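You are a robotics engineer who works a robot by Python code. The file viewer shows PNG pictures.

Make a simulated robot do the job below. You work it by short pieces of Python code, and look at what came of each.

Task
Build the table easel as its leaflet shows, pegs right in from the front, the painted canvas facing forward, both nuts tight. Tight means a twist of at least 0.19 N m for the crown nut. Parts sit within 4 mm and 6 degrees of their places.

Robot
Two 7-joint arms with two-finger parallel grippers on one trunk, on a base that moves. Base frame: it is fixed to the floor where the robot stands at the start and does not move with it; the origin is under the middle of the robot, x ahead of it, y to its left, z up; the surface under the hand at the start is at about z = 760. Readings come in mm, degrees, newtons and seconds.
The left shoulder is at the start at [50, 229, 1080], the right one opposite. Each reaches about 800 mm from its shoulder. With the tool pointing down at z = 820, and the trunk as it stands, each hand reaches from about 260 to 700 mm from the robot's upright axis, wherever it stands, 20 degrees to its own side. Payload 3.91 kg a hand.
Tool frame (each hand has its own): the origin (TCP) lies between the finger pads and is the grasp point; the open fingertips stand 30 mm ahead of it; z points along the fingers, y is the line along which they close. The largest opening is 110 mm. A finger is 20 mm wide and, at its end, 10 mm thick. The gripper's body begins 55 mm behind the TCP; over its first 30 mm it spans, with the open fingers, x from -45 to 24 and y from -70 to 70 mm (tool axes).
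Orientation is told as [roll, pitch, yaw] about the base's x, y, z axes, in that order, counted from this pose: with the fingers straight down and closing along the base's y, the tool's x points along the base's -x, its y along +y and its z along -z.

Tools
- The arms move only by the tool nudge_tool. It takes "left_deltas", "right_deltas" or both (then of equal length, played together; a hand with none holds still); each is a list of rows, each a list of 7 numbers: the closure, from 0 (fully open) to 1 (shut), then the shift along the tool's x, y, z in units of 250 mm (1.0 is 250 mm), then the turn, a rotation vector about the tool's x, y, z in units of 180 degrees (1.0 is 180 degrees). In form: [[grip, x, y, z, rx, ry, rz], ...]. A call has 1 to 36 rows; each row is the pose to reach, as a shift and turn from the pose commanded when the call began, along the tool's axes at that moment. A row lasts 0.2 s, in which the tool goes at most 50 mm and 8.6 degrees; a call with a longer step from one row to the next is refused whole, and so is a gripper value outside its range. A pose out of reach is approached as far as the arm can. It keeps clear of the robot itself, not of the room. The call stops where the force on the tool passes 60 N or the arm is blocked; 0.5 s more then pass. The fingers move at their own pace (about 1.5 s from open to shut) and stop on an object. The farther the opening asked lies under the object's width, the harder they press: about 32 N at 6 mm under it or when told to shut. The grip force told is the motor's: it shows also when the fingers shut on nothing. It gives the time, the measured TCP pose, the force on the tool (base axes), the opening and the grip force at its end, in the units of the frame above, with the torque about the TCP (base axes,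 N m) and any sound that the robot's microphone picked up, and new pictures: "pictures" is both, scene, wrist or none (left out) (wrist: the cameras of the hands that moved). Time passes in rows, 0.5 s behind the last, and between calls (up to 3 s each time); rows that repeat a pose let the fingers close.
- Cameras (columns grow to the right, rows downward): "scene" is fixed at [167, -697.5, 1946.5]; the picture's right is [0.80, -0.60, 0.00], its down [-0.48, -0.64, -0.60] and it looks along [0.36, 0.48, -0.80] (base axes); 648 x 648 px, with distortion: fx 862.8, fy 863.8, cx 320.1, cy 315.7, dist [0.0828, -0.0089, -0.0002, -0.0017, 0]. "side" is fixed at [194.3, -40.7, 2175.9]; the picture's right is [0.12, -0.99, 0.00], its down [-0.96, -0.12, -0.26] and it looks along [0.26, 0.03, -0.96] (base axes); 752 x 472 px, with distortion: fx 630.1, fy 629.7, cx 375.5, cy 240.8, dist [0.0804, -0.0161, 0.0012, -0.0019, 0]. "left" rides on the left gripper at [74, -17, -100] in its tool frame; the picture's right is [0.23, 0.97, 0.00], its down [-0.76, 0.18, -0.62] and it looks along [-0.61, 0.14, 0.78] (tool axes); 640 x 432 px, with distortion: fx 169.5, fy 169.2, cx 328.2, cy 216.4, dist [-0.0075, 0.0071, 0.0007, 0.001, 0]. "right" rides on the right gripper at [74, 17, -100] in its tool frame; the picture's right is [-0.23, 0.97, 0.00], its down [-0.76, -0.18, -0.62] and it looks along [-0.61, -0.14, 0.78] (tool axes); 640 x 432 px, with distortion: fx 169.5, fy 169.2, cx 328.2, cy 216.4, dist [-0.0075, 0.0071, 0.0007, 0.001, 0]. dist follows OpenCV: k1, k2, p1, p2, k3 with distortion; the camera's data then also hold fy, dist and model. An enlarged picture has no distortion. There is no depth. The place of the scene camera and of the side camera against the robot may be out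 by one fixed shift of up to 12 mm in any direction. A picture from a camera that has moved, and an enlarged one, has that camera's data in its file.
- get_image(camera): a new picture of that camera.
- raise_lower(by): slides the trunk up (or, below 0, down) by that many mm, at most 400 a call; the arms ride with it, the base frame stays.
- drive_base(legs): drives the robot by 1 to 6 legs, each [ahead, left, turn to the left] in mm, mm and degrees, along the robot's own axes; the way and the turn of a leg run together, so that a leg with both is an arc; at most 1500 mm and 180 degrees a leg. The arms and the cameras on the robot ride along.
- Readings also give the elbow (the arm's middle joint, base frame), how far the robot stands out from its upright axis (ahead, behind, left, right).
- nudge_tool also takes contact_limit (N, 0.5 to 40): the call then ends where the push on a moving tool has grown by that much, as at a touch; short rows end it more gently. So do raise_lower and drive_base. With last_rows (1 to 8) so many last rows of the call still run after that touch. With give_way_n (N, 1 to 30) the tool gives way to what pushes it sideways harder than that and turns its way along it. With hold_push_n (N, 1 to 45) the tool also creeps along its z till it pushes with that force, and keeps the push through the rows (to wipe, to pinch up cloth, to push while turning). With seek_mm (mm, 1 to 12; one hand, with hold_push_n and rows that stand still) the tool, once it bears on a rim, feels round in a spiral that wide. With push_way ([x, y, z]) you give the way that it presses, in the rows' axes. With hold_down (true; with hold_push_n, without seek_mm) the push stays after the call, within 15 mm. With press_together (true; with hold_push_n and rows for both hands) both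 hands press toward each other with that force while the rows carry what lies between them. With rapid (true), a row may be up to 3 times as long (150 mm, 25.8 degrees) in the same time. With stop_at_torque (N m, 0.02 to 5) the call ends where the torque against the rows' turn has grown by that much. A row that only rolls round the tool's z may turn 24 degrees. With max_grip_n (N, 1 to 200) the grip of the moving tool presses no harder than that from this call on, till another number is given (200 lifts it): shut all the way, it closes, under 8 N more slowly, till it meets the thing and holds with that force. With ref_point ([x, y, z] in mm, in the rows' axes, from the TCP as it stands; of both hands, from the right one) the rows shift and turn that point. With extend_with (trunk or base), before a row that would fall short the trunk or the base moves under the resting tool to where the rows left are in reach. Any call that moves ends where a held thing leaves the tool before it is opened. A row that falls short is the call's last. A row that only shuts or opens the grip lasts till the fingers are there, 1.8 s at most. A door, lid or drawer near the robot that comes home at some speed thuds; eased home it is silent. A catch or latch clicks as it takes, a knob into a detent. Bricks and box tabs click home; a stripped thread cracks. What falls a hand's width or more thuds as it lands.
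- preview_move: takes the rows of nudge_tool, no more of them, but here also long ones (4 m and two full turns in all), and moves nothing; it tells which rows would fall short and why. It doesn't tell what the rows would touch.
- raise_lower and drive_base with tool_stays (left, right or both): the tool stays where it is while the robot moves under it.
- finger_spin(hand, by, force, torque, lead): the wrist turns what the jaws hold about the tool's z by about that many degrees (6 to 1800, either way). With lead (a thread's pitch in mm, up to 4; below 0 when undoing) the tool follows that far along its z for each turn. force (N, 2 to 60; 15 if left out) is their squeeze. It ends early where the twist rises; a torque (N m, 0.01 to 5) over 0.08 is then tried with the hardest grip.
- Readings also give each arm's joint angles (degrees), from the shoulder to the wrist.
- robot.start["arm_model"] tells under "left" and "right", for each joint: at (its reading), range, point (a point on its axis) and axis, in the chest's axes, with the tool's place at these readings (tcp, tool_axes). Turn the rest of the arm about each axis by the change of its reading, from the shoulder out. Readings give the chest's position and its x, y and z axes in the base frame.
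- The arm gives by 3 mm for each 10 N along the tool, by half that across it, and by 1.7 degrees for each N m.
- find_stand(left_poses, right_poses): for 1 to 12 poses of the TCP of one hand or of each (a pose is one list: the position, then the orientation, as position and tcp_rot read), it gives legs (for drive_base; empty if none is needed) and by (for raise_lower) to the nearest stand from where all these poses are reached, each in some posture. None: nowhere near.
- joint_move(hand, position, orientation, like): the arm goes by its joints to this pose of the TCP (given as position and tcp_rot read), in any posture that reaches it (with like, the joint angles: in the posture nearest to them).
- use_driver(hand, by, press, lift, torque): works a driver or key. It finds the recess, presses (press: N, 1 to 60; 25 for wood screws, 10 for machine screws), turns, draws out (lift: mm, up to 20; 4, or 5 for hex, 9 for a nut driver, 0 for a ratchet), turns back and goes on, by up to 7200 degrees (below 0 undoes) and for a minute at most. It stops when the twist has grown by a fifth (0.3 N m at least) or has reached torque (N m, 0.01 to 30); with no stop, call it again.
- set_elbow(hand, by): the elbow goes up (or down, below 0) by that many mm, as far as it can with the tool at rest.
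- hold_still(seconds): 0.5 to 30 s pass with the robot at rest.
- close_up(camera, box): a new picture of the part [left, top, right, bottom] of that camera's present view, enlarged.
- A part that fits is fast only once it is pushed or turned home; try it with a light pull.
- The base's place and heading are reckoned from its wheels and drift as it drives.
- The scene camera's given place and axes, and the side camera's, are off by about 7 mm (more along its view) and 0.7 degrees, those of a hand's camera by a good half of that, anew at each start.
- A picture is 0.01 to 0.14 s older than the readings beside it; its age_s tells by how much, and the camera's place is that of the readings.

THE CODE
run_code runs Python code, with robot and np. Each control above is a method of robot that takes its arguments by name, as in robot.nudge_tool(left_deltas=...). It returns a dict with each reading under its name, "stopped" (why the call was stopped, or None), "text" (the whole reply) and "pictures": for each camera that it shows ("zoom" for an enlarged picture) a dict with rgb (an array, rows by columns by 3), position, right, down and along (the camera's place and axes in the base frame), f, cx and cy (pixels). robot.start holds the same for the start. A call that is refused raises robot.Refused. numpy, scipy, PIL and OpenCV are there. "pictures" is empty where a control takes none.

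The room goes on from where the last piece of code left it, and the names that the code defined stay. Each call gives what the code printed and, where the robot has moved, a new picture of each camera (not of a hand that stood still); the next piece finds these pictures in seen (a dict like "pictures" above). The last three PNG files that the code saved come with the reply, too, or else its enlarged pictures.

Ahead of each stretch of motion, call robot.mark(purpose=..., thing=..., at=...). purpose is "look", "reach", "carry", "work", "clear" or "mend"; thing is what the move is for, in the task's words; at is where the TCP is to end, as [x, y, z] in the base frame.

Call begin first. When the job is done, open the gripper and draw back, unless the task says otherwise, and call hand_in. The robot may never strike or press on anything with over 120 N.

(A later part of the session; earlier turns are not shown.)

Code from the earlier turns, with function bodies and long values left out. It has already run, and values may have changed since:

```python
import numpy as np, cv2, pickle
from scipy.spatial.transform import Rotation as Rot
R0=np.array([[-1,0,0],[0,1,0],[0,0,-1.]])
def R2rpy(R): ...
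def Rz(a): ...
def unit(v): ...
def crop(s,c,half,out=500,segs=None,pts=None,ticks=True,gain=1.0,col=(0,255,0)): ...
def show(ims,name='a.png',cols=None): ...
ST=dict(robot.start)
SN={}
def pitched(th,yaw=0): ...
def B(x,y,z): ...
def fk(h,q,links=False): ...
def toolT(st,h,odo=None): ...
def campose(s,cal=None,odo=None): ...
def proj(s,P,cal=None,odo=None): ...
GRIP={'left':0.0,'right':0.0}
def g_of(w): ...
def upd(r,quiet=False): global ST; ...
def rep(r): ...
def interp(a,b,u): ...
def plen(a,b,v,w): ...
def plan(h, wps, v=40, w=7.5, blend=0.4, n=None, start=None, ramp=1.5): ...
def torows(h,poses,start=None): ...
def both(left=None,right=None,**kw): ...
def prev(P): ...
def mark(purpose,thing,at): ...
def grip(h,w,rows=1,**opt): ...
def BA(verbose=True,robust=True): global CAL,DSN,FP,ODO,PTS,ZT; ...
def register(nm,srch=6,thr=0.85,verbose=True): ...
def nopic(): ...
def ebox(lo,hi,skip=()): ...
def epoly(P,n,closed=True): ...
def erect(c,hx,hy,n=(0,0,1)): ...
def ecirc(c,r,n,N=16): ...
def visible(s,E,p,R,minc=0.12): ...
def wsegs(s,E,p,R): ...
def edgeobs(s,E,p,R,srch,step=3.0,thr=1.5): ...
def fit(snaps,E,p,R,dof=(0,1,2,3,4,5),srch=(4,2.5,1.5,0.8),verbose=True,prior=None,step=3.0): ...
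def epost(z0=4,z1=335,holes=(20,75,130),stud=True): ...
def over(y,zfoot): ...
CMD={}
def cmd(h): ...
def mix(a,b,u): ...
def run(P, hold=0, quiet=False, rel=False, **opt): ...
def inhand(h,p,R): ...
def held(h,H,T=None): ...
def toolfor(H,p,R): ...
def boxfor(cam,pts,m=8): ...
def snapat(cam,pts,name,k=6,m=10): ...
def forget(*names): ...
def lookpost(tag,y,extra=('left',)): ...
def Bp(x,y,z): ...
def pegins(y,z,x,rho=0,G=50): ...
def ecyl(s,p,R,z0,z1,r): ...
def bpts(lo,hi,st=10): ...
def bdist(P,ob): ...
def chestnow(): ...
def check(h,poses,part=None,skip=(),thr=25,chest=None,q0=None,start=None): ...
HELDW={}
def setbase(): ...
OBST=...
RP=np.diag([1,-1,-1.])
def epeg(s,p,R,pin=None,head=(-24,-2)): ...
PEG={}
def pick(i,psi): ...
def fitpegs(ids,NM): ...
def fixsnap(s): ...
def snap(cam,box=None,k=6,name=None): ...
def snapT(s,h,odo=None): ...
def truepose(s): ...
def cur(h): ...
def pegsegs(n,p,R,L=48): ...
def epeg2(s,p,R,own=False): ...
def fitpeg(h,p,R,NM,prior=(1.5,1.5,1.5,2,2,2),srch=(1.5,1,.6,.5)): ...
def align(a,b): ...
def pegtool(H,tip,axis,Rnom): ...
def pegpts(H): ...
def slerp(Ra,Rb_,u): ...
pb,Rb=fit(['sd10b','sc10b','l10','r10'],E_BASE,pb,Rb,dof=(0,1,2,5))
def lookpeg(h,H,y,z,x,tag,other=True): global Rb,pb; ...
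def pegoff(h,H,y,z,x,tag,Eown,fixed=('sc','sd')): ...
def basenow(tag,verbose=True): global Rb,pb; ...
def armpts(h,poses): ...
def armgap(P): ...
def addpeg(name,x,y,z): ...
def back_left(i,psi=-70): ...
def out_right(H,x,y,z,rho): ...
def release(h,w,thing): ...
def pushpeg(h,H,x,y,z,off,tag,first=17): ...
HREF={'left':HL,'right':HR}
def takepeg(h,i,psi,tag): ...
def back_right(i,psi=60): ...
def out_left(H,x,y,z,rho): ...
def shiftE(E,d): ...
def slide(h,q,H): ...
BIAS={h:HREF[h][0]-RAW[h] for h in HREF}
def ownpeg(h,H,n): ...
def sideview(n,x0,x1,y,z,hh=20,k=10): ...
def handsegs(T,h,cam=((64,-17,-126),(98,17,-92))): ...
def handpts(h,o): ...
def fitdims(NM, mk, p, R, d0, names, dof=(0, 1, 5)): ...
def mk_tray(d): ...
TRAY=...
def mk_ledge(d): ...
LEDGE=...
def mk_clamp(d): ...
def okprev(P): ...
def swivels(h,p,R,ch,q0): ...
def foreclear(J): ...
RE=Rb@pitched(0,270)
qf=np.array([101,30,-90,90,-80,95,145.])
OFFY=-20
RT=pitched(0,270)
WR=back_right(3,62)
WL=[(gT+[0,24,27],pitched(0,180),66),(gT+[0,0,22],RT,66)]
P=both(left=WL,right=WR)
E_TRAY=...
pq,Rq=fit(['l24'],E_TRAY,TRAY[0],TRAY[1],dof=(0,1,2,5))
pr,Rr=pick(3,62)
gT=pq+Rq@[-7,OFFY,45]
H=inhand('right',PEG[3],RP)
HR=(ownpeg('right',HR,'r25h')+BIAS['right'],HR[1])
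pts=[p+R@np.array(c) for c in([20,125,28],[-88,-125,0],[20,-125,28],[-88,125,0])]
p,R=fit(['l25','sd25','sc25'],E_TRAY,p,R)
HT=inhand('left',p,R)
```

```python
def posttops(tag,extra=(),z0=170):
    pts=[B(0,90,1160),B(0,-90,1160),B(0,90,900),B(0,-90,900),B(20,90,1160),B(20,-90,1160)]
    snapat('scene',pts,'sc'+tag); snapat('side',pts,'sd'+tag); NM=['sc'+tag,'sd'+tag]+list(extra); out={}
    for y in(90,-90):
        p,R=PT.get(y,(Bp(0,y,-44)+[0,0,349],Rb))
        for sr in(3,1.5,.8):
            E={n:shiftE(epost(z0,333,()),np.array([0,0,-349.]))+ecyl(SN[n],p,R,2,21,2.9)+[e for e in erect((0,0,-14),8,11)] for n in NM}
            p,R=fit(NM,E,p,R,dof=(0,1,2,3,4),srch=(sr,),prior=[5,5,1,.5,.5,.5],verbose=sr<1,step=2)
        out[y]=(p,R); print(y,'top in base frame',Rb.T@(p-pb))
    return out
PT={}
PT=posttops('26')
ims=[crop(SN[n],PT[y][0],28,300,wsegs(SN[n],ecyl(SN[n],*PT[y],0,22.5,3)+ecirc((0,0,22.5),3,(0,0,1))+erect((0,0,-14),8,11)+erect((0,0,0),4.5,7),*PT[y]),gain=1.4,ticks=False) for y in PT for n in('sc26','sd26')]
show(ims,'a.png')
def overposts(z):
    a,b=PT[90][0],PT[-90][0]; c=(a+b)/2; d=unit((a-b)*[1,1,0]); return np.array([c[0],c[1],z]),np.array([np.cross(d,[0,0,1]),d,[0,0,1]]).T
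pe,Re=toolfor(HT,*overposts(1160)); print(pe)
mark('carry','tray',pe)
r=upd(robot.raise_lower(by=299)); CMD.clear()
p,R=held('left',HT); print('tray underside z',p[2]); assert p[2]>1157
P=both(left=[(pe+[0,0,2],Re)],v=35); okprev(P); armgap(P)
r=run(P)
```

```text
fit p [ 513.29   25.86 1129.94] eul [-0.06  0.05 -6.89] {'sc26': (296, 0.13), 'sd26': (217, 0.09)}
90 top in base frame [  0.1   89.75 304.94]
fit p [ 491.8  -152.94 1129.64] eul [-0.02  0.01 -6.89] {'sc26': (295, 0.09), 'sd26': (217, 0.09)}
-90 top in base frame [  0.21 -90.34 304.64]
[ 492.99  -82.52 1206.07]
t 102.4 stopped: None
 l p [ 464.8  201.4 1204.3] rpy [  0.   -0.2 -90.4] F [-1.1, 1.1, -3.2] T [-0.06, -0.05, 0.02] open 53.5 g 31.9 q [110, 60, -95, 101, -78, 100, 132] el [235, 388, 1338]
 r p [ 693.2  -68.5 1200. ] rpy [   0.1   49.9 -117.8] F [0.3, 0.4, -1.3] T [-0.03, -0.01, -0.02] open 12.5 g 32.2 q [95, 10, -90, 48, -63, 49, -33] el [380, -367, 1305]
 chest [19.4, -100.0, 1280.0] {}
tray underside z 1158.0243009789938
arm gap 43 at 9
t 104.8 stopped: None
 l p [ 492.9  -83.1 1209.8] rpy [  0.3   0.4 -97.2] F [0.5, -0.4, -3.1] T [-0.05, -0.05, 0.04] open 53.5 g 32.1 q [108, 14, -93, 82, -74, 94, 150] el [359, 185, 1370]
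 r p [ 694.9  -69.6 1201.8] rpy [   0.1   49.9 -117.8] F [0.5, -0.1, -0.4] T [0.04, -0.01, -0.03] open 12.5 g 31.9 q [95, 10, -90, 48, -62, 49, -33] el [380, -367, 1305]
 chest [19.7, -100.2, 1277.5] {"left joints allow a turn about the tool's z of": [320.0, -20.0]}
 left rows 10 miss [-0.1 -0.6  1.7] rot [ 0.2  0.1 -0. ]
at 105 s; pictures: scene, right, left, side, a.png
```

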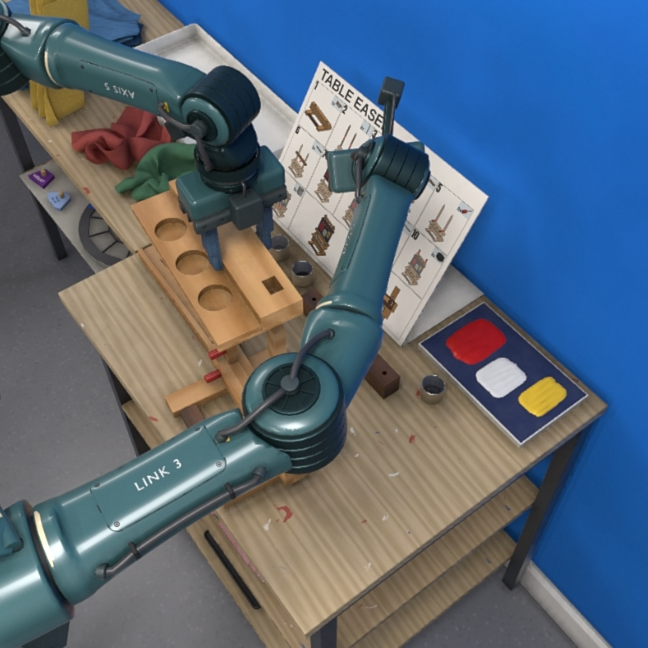

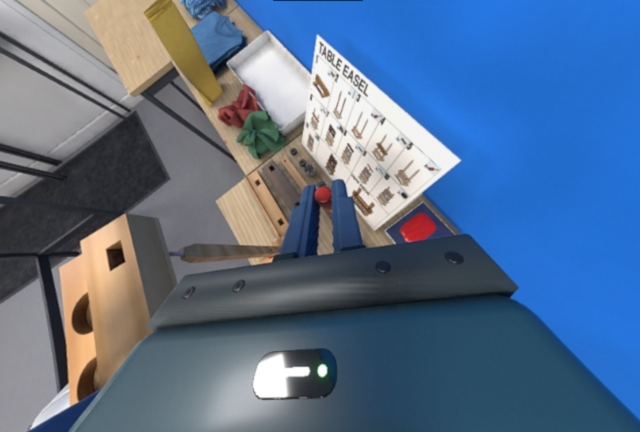

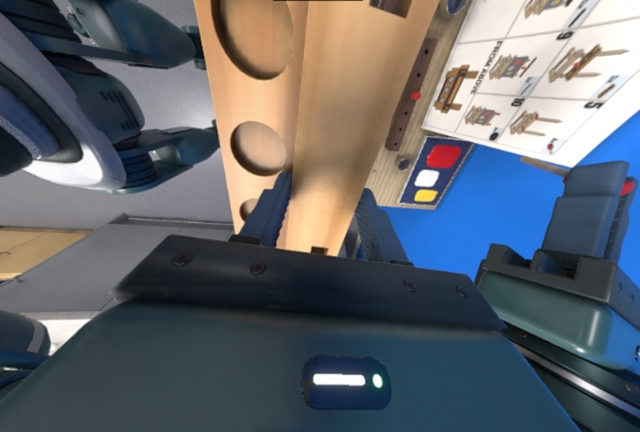

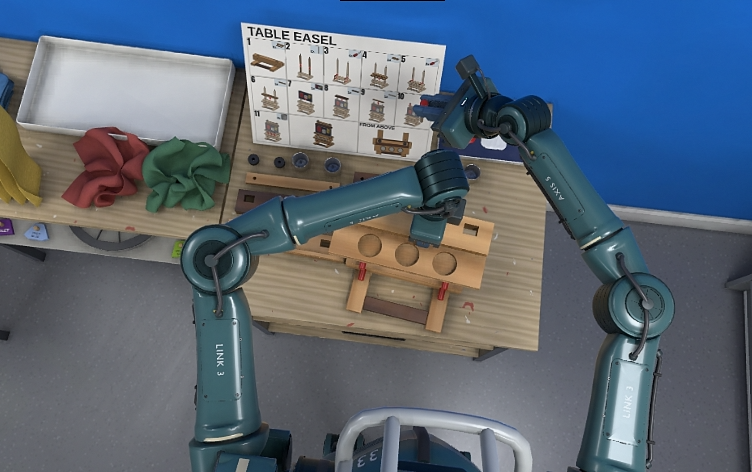

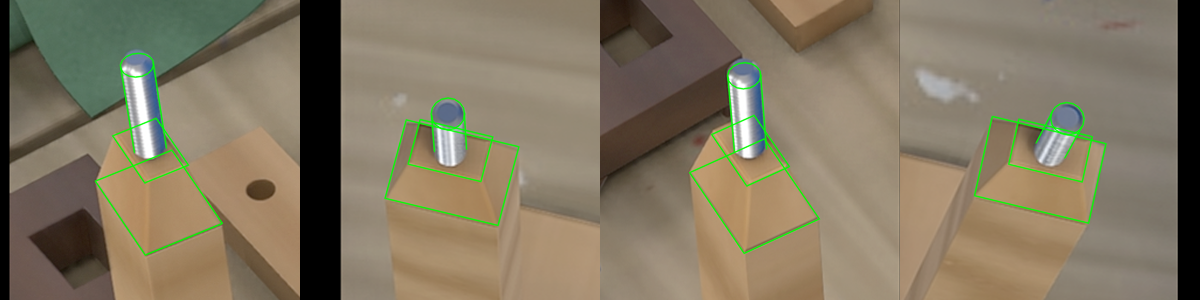

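```python
def lookheld(h,H,E,tag,corners,extra=()):
    p,R=held(h,H); pts=[p+R@np.array(c,float) for c in corners]
    snapat('side',pts,'sd'+tag); snapat('scene',pts,'sc'+tag); NM=['sd'+tag,'sc'+tag]
    for c,box in extra: snap(c,box,6,c[0]+tag); NM.append(c[0]+tag)
    print('pred',p.round(1),Rot.from_matrix(R).as_euler('xyz',degrees=True).round(2))
    p,R=fit(NM,E,p,R,prior=[3,3,3,1,1,1])
    for y in PT: print(' post',y,'in part frame',(R.T@(PT[y][0]+[0,0,p[2]-PT[y][0][2]]-p)-[0,y,0])[:2])
    show([crop(SN[n],p,150,450,wsegs(SN[n],E,p,R),ticks=False) for n in NM[:2]],'a.png')
    return p,R
CT=([20,125,28],[-88,-125,0],[20,-125,28],[-88,125,0])
p,R=lookheld('left',HT,E_TRAY,'27',CT)
def downcheck(h,dz):
    q=np.array(ST[h+'_joint angles']); ch=chestnow(); _,_,J,_=fk(h,q,True); J=J@Rz(ch[3]).T+np.array(ch[:3]); tp,tR=cur(h); out={}
    for d in np.linspace(0,dz,16):
        Jd=J+[0,0,d]; out['arm']=min(out.get('arm',999),foreclear(Jd))
        for k,v in handpts(h,ST[h+'_opening']).items():
            out[k]=min(out.get(k,999),min(bdist(tp+[0,0,d]+v@tR.T,OBST[o]).min() for o in('postL','postR','studL','studR')))
    print(h,{k:round(v,1) for k,v in out.items()})
downcheck('left',-302); downcheck('right',-302)
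```

```text
pred [ 502.3  -64.  1163.8] [ 0.17  0.14 -6.88]
fit p [ 503.87  -63.09 1163.79] eul [ 0.15 -0.33 -6.79] {'sd27': (338, 0.19), 'sc27': (380, 0.23)}
 post 90 in part frame [-1.17 -0.56]
 post -90 in part frame [-1.36 -0.65]
left {'arm': np.float64(16.0), 'fing': np.float64(44.6), 'body': np.float64(12.4), 'cam': np.float64(10.3)}
right {'arm': np.float64(58.8), 'fing': np.float64(152.2), 'body': np.float64(93.6), 'cam': np.float64(156.4)}
at 105 s; pictures: a.png
```

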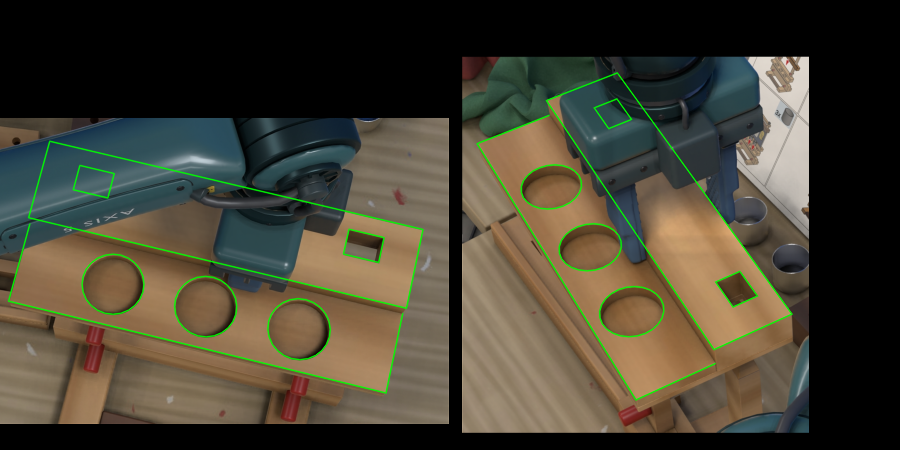

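```python
HT=inhand('left',p,R)
a=toolfor(HT,*overposts(1152)); b=toolfor(HT,*overposts(1085))
mark('carry','tray',[a[0][0],a[0][1],908])
r=run({'left':plan('left',[(a[0],a[1],None,6),(b[0],b[1],None,6)],blend=0.1,ramp=0.5)},rel=True,contact_limit=6)
p,R=lookheld('left',HT,E_TRAY,'28',CT)
downcheck('left',863-p[2])
```

```text
t 108.3 stopped: None
 l p [ 493.9  -83.3 1131.4] rpy [ -0.2   0.1 -97.1] F [0.6, 0.3, -3.7] T [-0.11, -0.03, 0.01] open 53.5 g 32.0 q [101, 15, -97, 86, -79, 87, 152] el [367, 193, 1335]
 r p [ 694.9  -69.6 1201.9] rpy [   0.1   49.9 -117.8] F [0.3, 0.5, 0.1] T [-0.06, -0.02, 0.0] open 12.5 g 32.3 q [95, 10, -90, 48, -62, 49, -33] el [380, -367, 1305]
 chest [19.7, -100.1, 1277.5] {"left joints allow a turn about the tool's z of": [320.0, -20.0]}
 left rows 14 miss [2.1 0.1 0.3] rot [-0.1  0.2  0.2]
pred [ 504.4  -63.5 1085.2] [-0.14  0.17 -6.69]
fit p [ 502.62  -62.82 1085.  ] eul [-0.18  0.34 -6.84] {'sd28': (370, 0.17), 'sc28': (358, 0.24)}
 post 90 in part frame [ 0.04 -0.67]
 post -90 in part frame [-0.01 -0.76]
left {'arm': np.float64(11.8), 'fing': np.float64(45.2), 'body': np.float64(12.8), 'cam': np.float64(8.5)}
at 108 s; pictures: scene, left, side, a.png
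```

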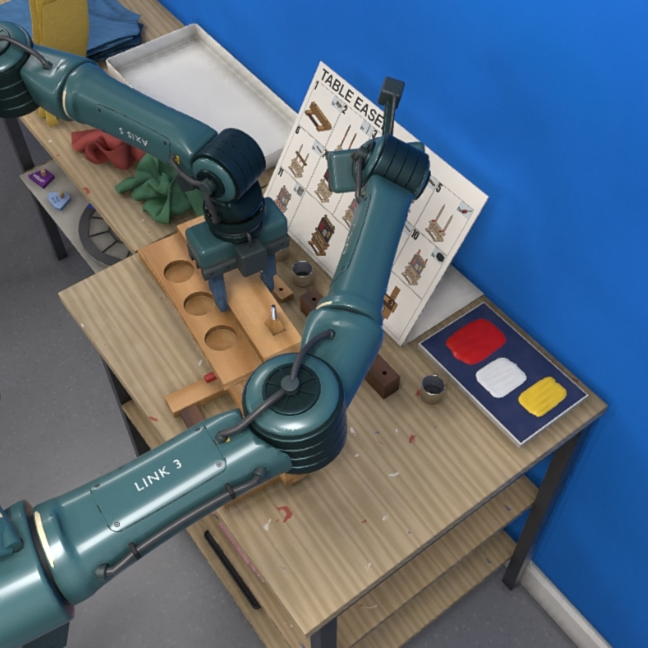

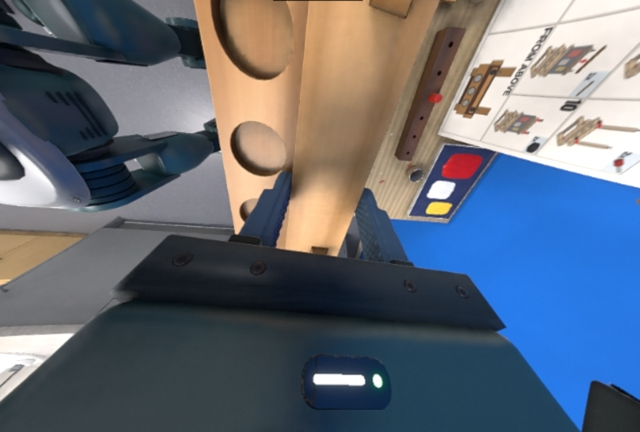

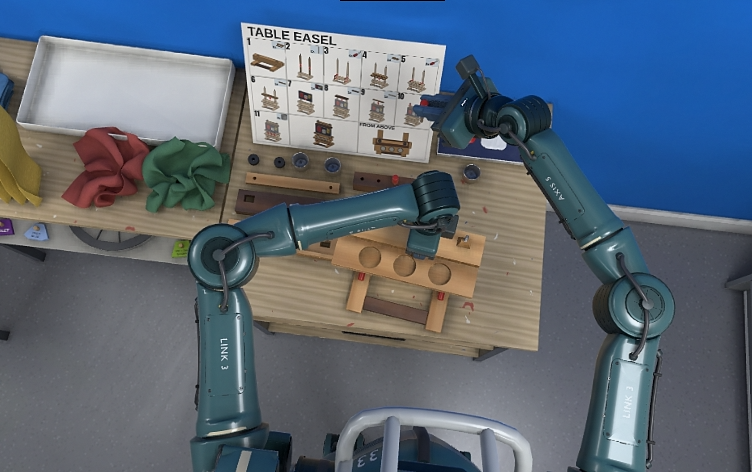

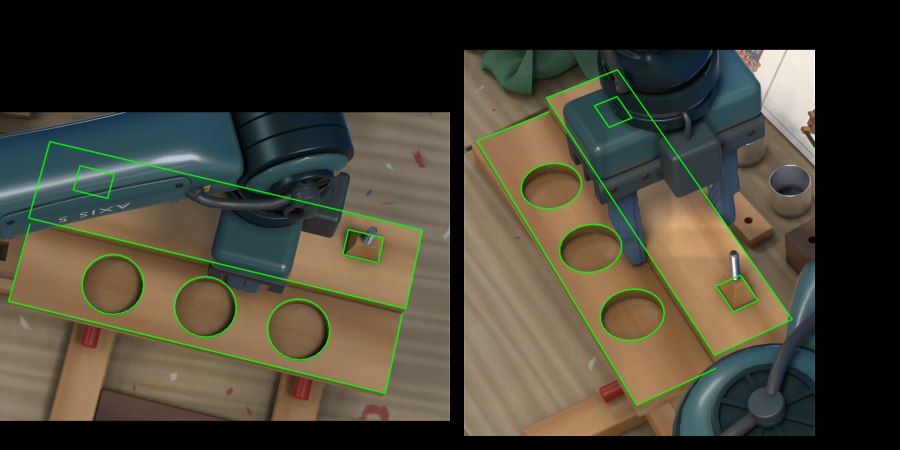

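```python
HT=inhand('left',p,R)
r=upd(robot.raise_lower(by=-225,contact_limit=7)); CMD.clear()
p,R=lookheld('left',HT,E_TRAY,'29',CT)
basenow('29b')
print('tray in base frame',Rb.T@(p-pb))
```

```text
t 122.8 stopped: None
 l p [492.  -82.  906.5] rpy [  0.1   0.2 -97.1] F [-0.2, -0.2, -1.2] T [-0.12, 0.02, -0.01] open 53.5 g 31.8 q [101, 15, -98, 86, -79, 86, 152] el [370, 190, 1113]
 r p [693.5 -68.8 976.9] rpy [   0.2   50.  -117.8] F [0.3, -0.4, -0.4] T [-0.04, 0.03, 0.02] open 12.5 g 31.6 q [95, 10, -90, 48, -62, 48, -33] el [377, -366, 1082]
 chest [20.4, -99.4, 1057.4] {}
pred [501.  -61.5 860.2] [-0.08  0.04 -6.84]
fit p [502.37 -63.1  861.29] eul [-0.1   0.29 -6.86] {'sd29': (353, 0.11), 'sc29': (368, 0.1)}
 post 90 in part frame [ 0.21 -0.37]
 post -90 in part frame [ 0.23 -0.46]
base moved at L,R [[-0.1, -0.4], [1.8, -0.4]] [503.2 -63.8 825. ] -6.3
tray in base frame [-0.92  0.56 36.29]
at 123 s; pictures: scene, right, left, side, a.png
```

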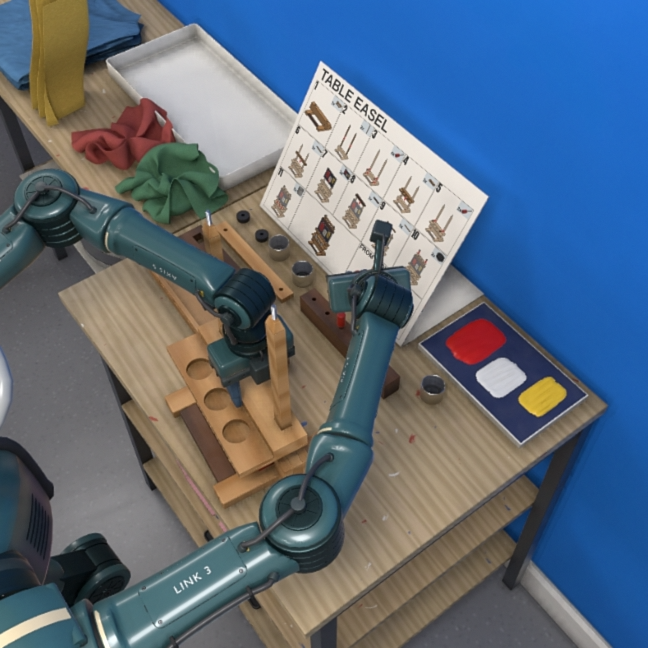

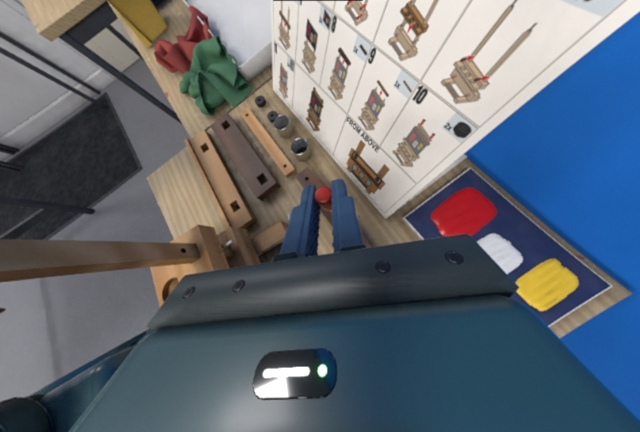

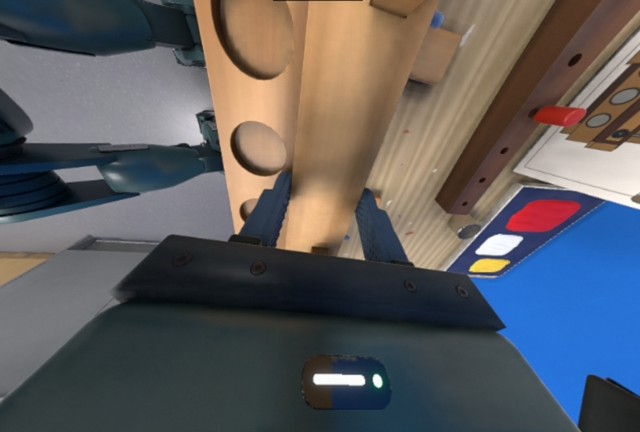

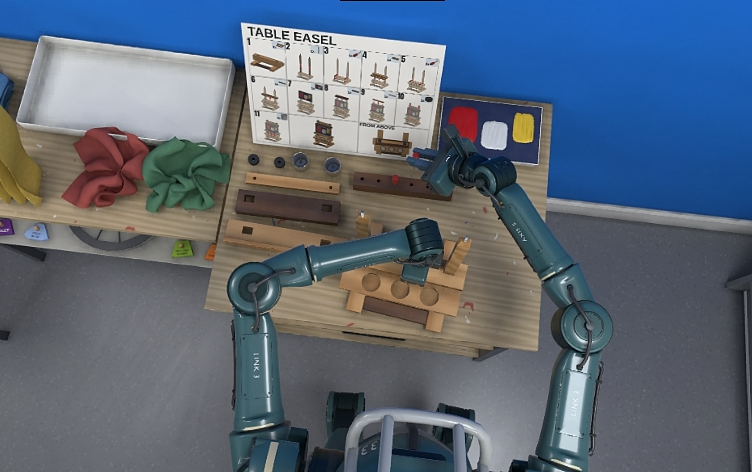

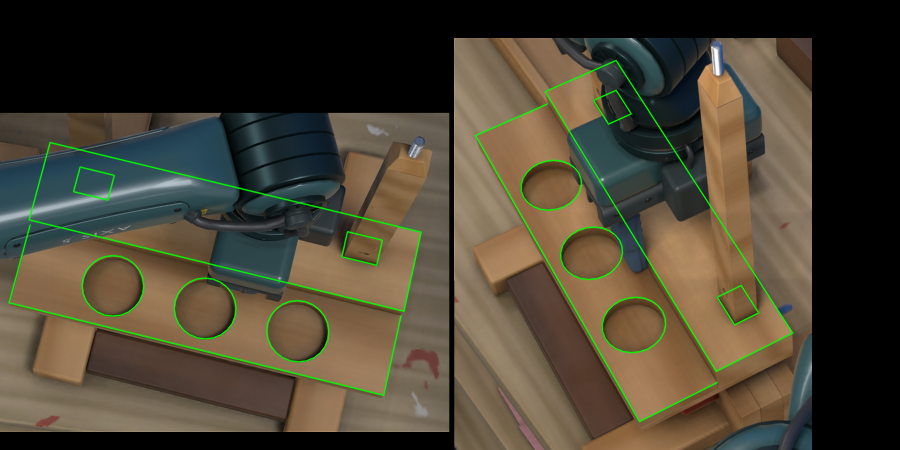

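```python
pb=np.array([502.4,-63.2,825.0]); Rb=Rz(-6.88); setbase()
def seteasel():
    setbase()
    for nm,(x,y,z) in PEGS_IN.items(): addpeg(nm,x,y,z)
    for nm,(lo,hi) in ONEASEL.items(): OBST[nm]=(pb,Rb,lo,hi)
PEGS_IN={'pRlo':(-22,-90,-24),'pLlo':(-22,90,-24),'pRmid':(-8,-90,31),'pLmid':(-8,90,31)}
ONEASEL={'tray':((-34,-125,36.4),(20,125,64.4)),'shelf':((-88,-125,36.4),(-34,125,50.4))}; seteasel()
E_TOP=shiftE(E_TRAY,np.array([0,0,36.6]))
for y in(90,-90): E_TOP+=shiftE(epost(112,333,(130,)),np.array([0,y,-44.]))
HELDW['left']=0; GRIP['left']=g_of(68)
RLg=LEDGE[1]@pitched(0,270); gL=LEDGE[0]+LEDGE[1]@[-6.85,OFFY,32]
p0,R0_=cur('left')
WL=[(p0+[-2,0,32],R0_,68),(p0+[-105,8,45],R0_),([400,170,925],RLg),(gL+[0,0,70],RLg,66),(gL+[0,0,34],RLg,66,15)]
WR,pe=out_right(HR,-8,-90,86,-8); WR[0]=([610,-285,985],WR[0][1]); WR[1]=([440,-300,980],WR[1][1])
P=both(left=WL,right=WR)
check('left',P['left'],thr=30); check('right',P['right'],pegpts(HR),thr=30); armgap(P)
GRIP['left']=1.0
okprev(P); nopic()
```

```text
left 24 rows; ik margin 12 err 0.0 q [ 100.   48. -112.   85.  -82.   76.  123.] el [ 290.  346. 1087.] {'fing/shelf': (4, 0), 'fing/tray': (5, 1), 'fing/ledge': (10, 23), 'cam/postL': (11, 0), 'wrist/postR': (11, 0), 'body/postR': (11, 3), 'fore/postL': (13, 0), 'fing/clamp': (13, 23), 'wrist/studR': (20, 1), 'fore/postR': (23, 0), 'fore/studL': (24, 1)}
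right 24 rows; ik margin 14 err 0.0 q [ 120.   11. -110.  126. -106.   88.  -61.] el [ 341. -368. 1204.] {'part/postR': (6, 23), 'part/tray': (19, 23), 'fing/shelf': (20, 23)}
arm gap 52 at 0
at 123 s; pictures: scene, side, z.png
```

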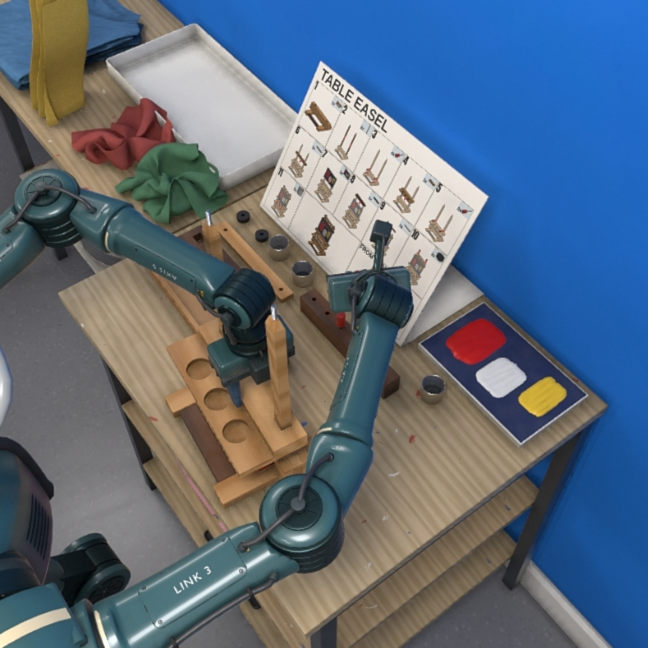

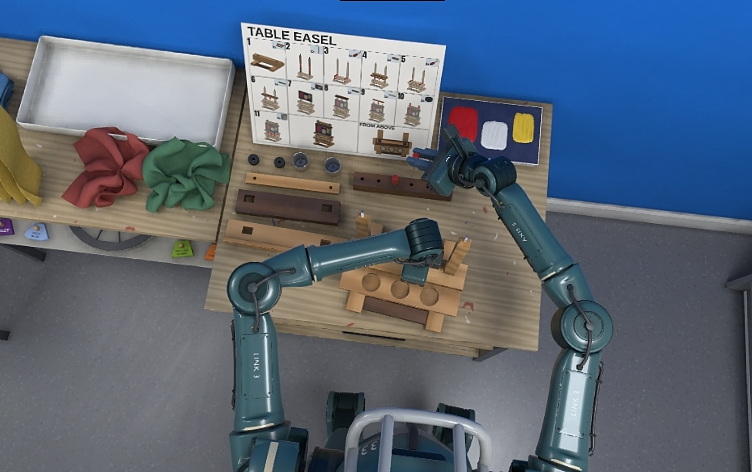

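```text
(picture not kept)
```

```python
release('left',68,'tray')
p0,R0_=cur('left')
WL=[(p0+[-1,0,42],R0_,68),(p0+[-105,10,50],R0_),([400,170,930],RLg),(gL+[0,0,70],RLg,66),(gL+[0,0,34],RLg,66,15)]
P=both(left=WL,right=WR)
mark('carry','peg',pe)
r=run(P)
def basenow(tag,verbose=True):
    global pb,Rb
    pts=[Bp(-90,130,0),Bp(40,-130,0),Bp(-90,-130,0),Bp(40,130,0),Bp(0,-90,200),Bp(0,90,200),Bp(-90,-90,90),Bp(-90,90,90)]
    snapat('scene',pts,'sc'+tag); snapat('side',pts,'sd'+tag)
    p,R=fit(['sd'+tag,'sc'+tag],E_TOP,pb,Rb,dof=(0,1,5),verbose=False,srch=(5,3,2,1.2,.8))
    mv=[(Rb.T@(p+R@[0,y,0]-Bp(0,y,0)))[:2].round(1).tolist() for y in(90,-90)]; print('base moved at L,R',mv,p.round(1),R2rpy(R@R0)[2].round(2))
    pb,Rb=p,R; seteasel(); return mv
def lookpeg(h,H,y,z,x,tag):
    basenow(tag); snap(h,[60,60,600,260],6,h[0]+tag)
    p,R=held(h,H); tip=Rb.T@(p+46*R[:,2]-pb); print('pred tip-hole',tip-[x,y,z],'axis',np.round(Rb.T@R[:,2]*100,1))
E_OWN2=E_TOP+ebox((-88,-125,36.6),(-34,125,50.2),skip=[(1,0,0)])
lookpeg('right',HR,-90,86,-8,'30')
o1,o2=pegoff('right',HR,-90,86,-8,'30',E_OWN2)
```

```text
released left 67.5 [0.1, -0.3, -0.6] []
t 128.5 stopped: None
 l p [537.7 194.1 825.1] rpy [ -0.2   0.2 -92.8] F [-0.1, 0.2, 0.3] T [0.03, -0.02, -0.02] open 66.3 g 0.1 q [94, 49, -103, 85, -87, 81, 123] el [289, 351, 1065]
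 r p [ 402.2 -137.8  926. ] rpy [-10. -39.  -1.] F [-0.3, 0.1, -0.1] T [0.01, 0.03, -0.02] open 12.5 g 31.8 q [116, 12, -107, 126, -107, 92, -62] el [347, -371, 1183]
 chest [19.8, -101.2, 1053.6] {"left joints allow a turn about the tool's z of": [290.0, -50.0], "right joints allow a turn about the tool's z of": [240.0, -110.0]}
 left rows 24 miss [-1.9  1.  -1.6] rot [ 0.2  0.2 -0. ]
 right rows 24 miss [-1.1  1.1 -1. ] rot [ 0.3  0.3 -0.1]
base moved at L,R [[-1.0, -0.1], [-1.0, -0.1]] [501.4 -63.2 825. ] -6.89
pred tip-hole [-6.39  1.23 -1.71] axis [100.   -0.2  -0.6]
fit p [503.77 -61.95 824.95] eul [-0.05 -0.01 -6.89] {'r30': (360, 0.16)}
own camera: tip-hole [-8.57 -0.38 -1.74]
fit p [ 430.92 -143.26  910.89] eul [90.62 65.49 83.27] {'sc30': (56, 0.04), 'sd30': (83, 0.18)}
fixed cameras: tip-hole [-6.38  1.76 -0.31] axis [100.   -0.7  -0.4]
at 129 s; pictures: scene, right, left, side, a.png
```

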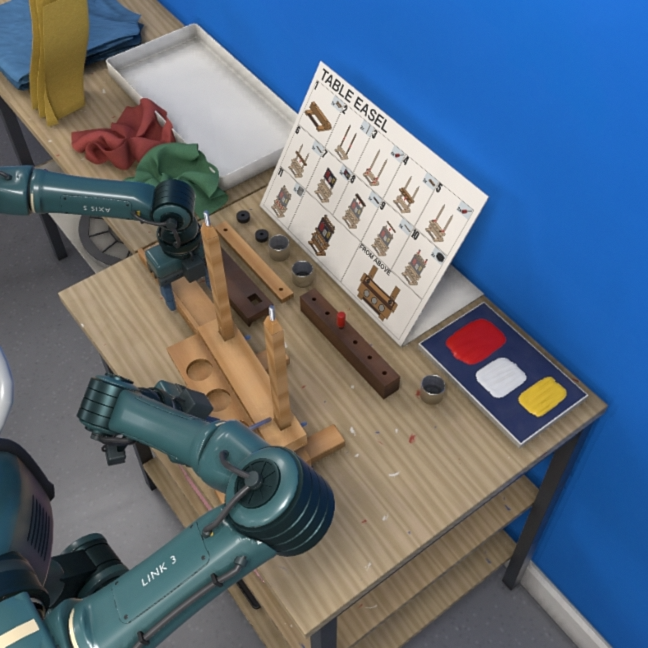

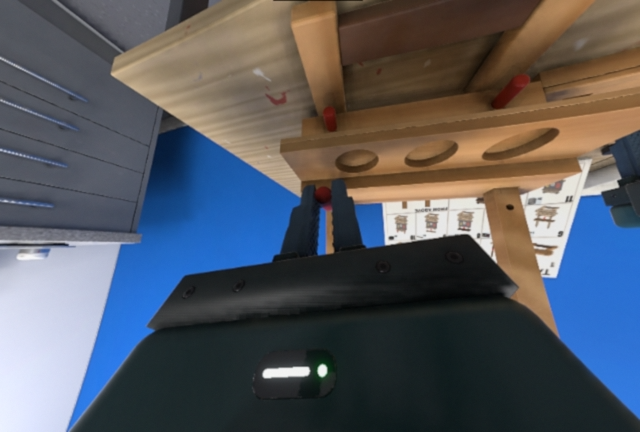

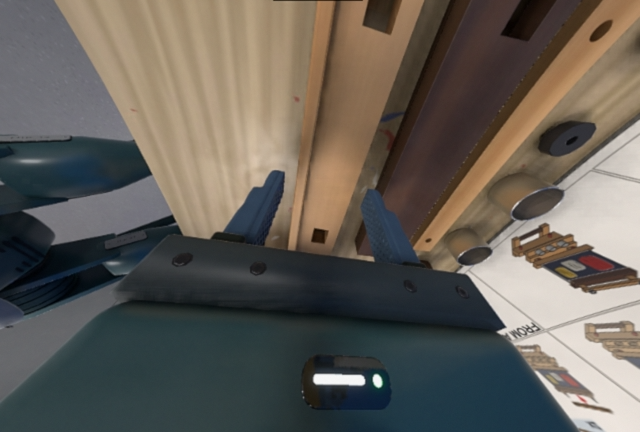

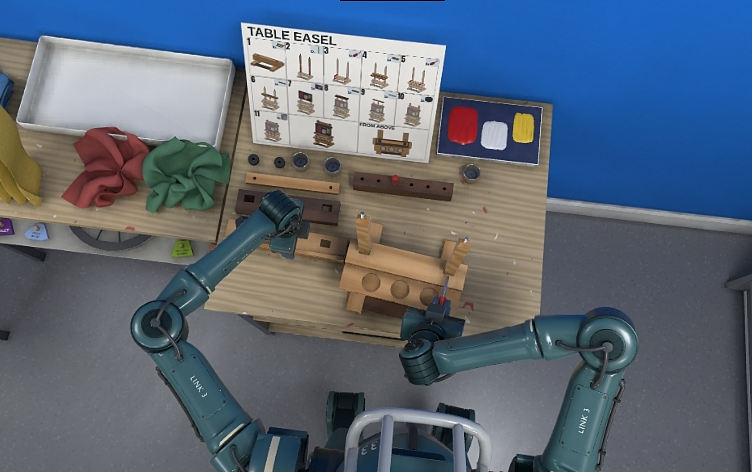

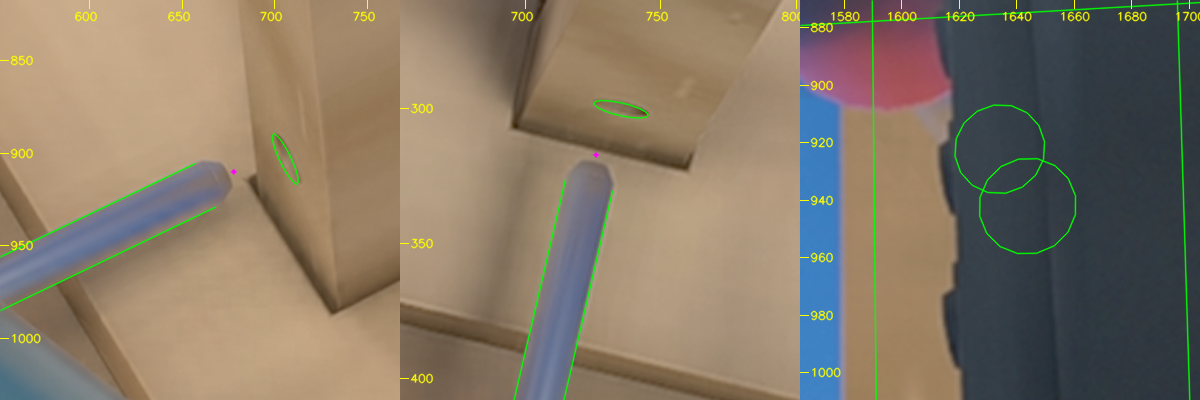

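```python
def holeoff(h,H,y,tag):
    NM=['sc'+tag,'sd'+tag]; E=shiftE(epost(112,190,()),np.array([0,0,-130.]))+ecirc((-8,0,0),3.4,(-1,0,0))*3
    pq,Rq=fit(NM,E,Bp(0,y,86),Rb,dof=(0,1,2),srch=(2,1.2,.7,.5),prior=[2,2,.7,1,1,1],step=1.5); print('post at',Rb.T@(pq-Bp(0,y,86)))
    p,R=held(h,H); p2,R2=fitpeg(h,p,R,NM,prior=(2,2,2,.3,.3,.3),srch=(2,1.2,.7,.5))
    o2=Rb.T@(p2+46*R2[:,2]-pq)-[-8,0,0]; print('fixed: tip-hole',o2,'axis',np.round(Rb.T@R2[:,2]*100,1))
    Eo=ebox((-22,-130,-44),(22,130,0),skip=[(1,0,0)])
    for yy in(90,-90): Eo+=shiftE(epost(112,200,(130,)),np.array([0,yy,-44.]))+ecirc((-48,yy,-24),6.8,(-1,0,0))
    n=h[0]+tag; po,Ro=fit([n],Eo,pb+(pq-Bp(0,y,86))*[1,1,0],Rb,dof=(0,1,2,3),srch=(3,2,1,.6),prior=[.7,3,3,.1,.2,.2])
    o1=Ro.T@(p+46*R[:,2]-po)-[-8,y,86]; print('own: tip-hole',o1)
    ims=[crop(SN[m],pq+Rb@[-12,0,0],13,350,wsegs(SN[m],epeg2(SN[m],p2,R2),p2,R2)+wsegs(SN[m],E,pq,Rq),gain=1.3,ticks=False) for m in NM]+[crop(SN[m],pq+Rb@[-12,0,0],13,350,gain=1.3,ticks=False) for m in NM]
    show(ims,'a.png'); show(crop(SN[n],Bp(-8,0,40),130,800,wsegs(SN[n],Eo,po,Ro),ticks=False,gain=1.3)[200:600],'b.png'); return o1,o2
o1,o2=holeoff('right',HR,-90,'30')
```

```text
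fit p [ 491.03 -152.52  910.53] eul [ 0.    0.   -6.89] {'sc30': (204, 0.16), 'sd30': (148, 0.13)}
post at [ 0.41  0.1  -0.47]
fit p [ 430.92 -143.25  910.88] eul [90.58 65.49 83.24] {'sc30': (54, 0.04), 'sd30': (82, 0.18)}
fixed: tip-hole [-6.79  1.67  0.16] axis [100.   -0.7  -0.4]
fit p [501.61 -63.18 824.49] eul [-0.04 -0.   -6.89] {'r30': (241, 0.12)}
own: tip-hole [-6.58  1.12 -1.26]
at 129 s; pictures: a.png, b.png
```

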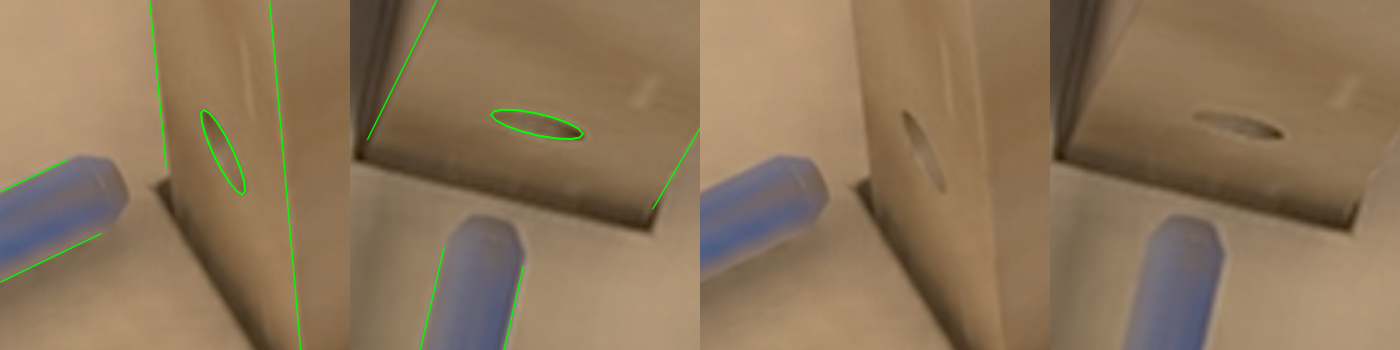

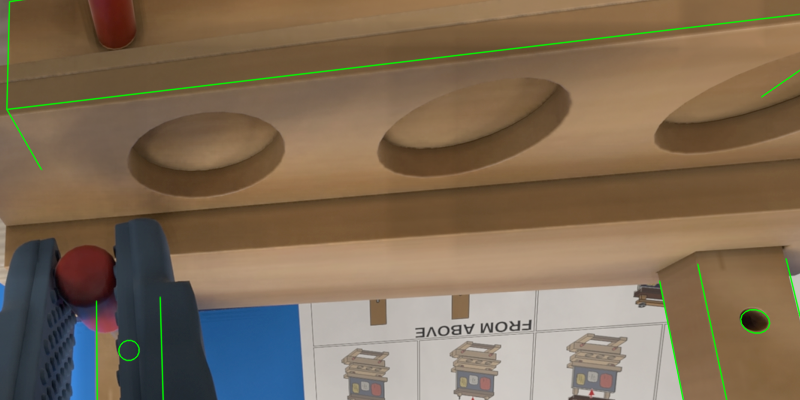

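```python
ok=pushpeg('right',HR,-8,-90,86,np.array([-7.5,1.5,-0.5]),'31')
if ok: show([sideview('sc31b',-55,45,-90,86),sideview('sd31b',-55,45,-90,86)],'a.png',1)
else: nopic()
```

```text
stage 1 None moved [24.62 -2.19  1.18] F [-1.4, 1.0, -3.0] T [0.04, 0.2, 0.01]
base moved at L,R [[1.0, -0.1], [1.7, -0.1]] [502.7 -63.5 825. ] -6.64
stage 2 None gap 30.6 moved [33.66 -0.31 -0.5 ] F [-1.8, -0.6, -3.4] T [0.03, 0.09, -0.02] open 12.5
base moved at L,R [[0.8, -0.9], [5.3, -0.9]] [505.7 -64.7 825. ] -5.23
shoulder from face [-1.16  0.03 -0.81]
at 132 s; pictures: scene, right, side, a.png
```

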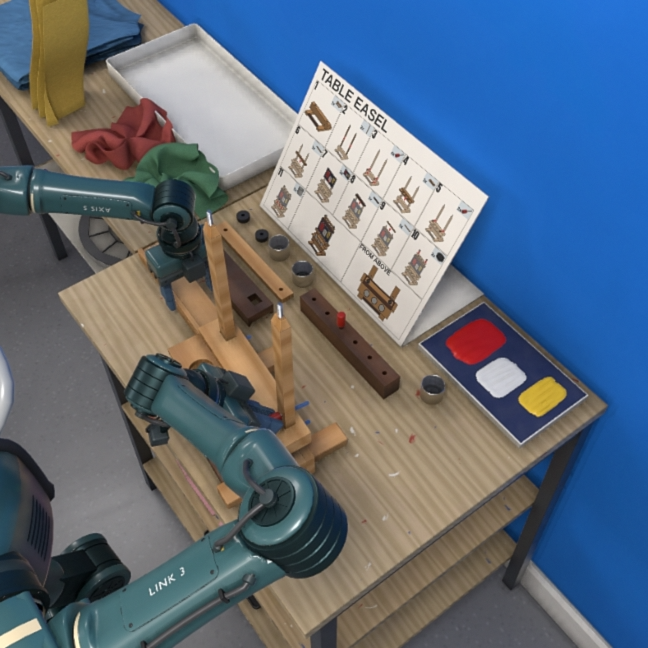

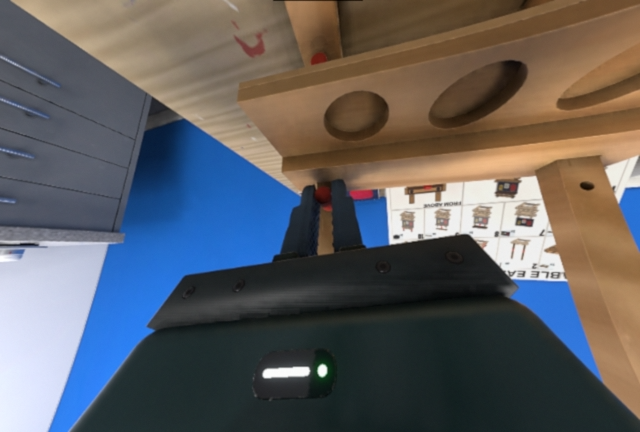

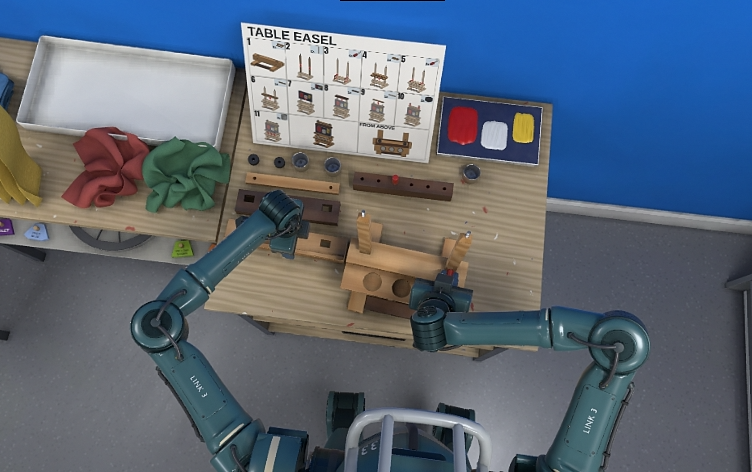

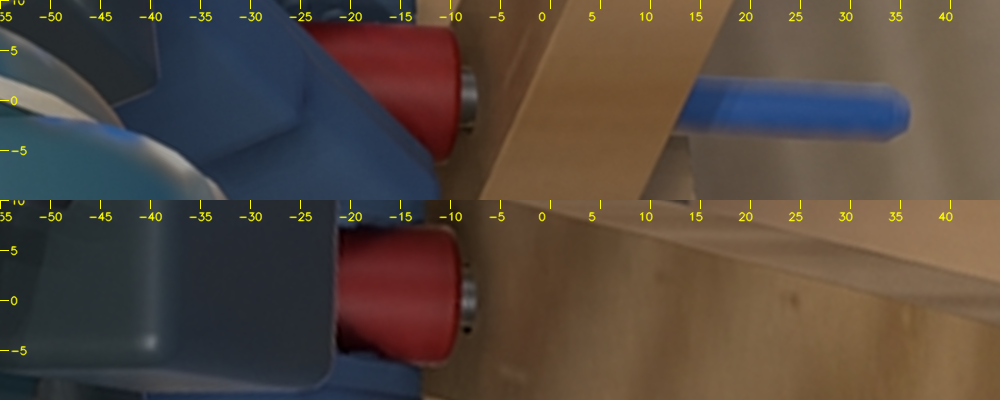

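```python
p0,R0_=cur('right'); c=Bp(0,-90,86); Dr=Rz(1.5)
p1=c+Dr@(p0-c)+Rb@[0,0,-1.2]; R1=Dr@R0_
mark('work','peg',p1+Rb[:,0]*3)
r=run({'right':plan('right',[(p1,R1,None,2),(p1+Rb[:,0]*3.3,R1,None,2.5)],ramp=0.5,blend=0.1,w=1)},rel=True,contact_limit=8)
basenow('32'); show([sideview('sc32',-55,45,-90,86)],'a.png',1)
```

```text
t 133.5 stopped: None
 l p [537.5 193.8 825.4] rpy [ -0.2   0.2 -92.8] F [1.0, 0.3, 0.0] T [0.0, 0.0, 0.0] open 66.3 g 0.0 q [94, 49, -103, 85, -87, 81, 123] el [289, 351, 1065]
 r p [ 462.3 -147.1  926.4] rpy [-10.1 -38.8   0.2] F [-2.1, -1.3, -2.9] T [0.03, 0.1, 0.0] open 12.5 g 32.0 q [115, 16, -109, 118, -110, 86, -74] el [349, -396, 1175]
 chest [19.7, -101.4, 1053.6] {"right joints allow a turn about the tool's z of": [260.0, -100.0]}
 right rows 4 miss [-0.4  1.1  1.2] rot [-0.   0.1 -0.2]
base moved at L,R [[0.0, 0.1], [0.1, 0.1]] [505.7 -64.6 825. ] -5.2
at 133 s; pictures: scene, side, a.png
```

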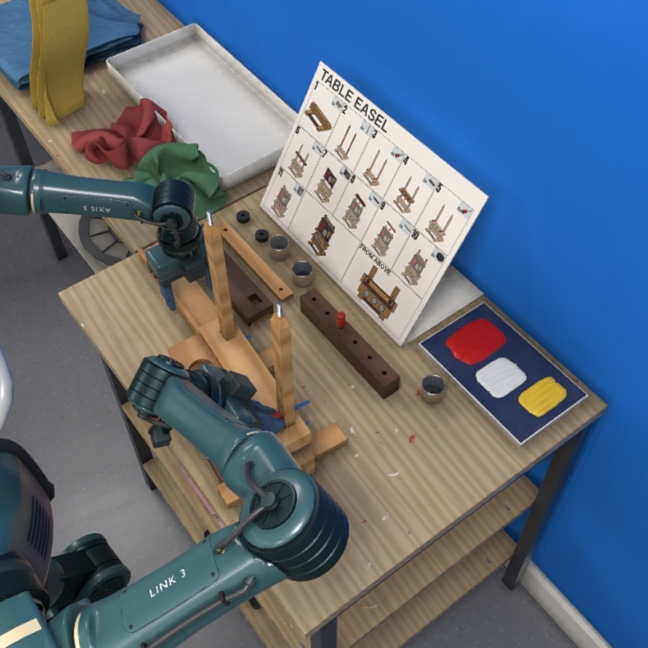

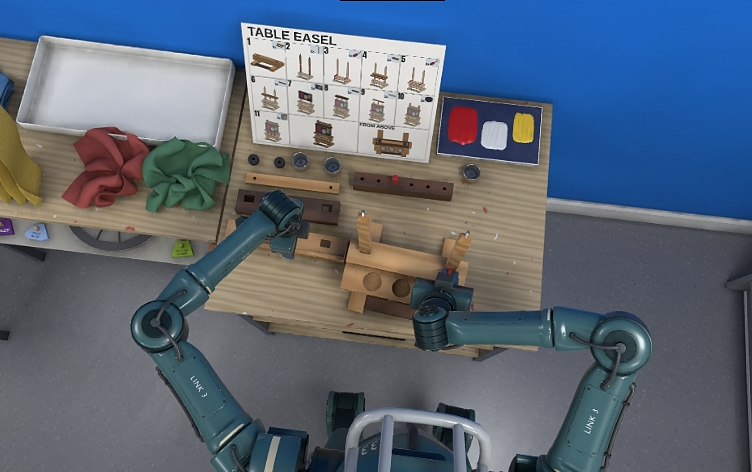

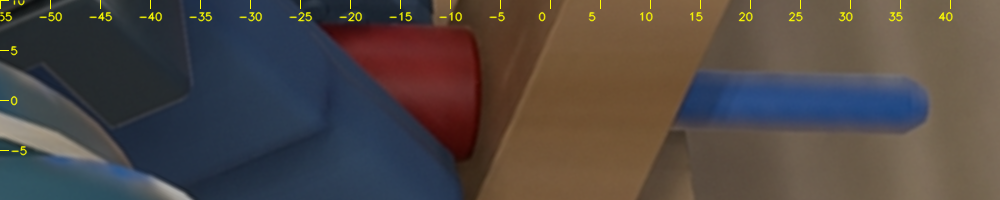

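```python
PEGS_IN['pRhi']=(-8,-90,86); seteasel()
HELDW['right']=0; GRIP['right']=g_of(28)
WR=back_right(2,66); WR[1]=([440,-300,970],WR[1][1]); WR[2]=([620,-265,935],WR[2][1])
P=both(right=WR); check('right',P['right'],thr=40); GRIP['right']=1.0
okprev(P); nopic()
```

```text
right 25 rows; ik margin 20 err 0.0 q [ 82.   1. -88.  34. -61.  45. -48.] el [ 377. -314. 1014.] {'fing/postR': (5, 0), 'fing/peg2': (5, 24), 'fing/pRhi': (6, 0), 'fing/tray': (10, 0), 'body/postR': (18, 4), 'fore/postR': (24, 24), 'fing/shelf': (25, 0), 'fing/rack': (36, 24), 'fing/pRmid': (38, 0)}
at 133 s; pictures: scene, side, z.png
```

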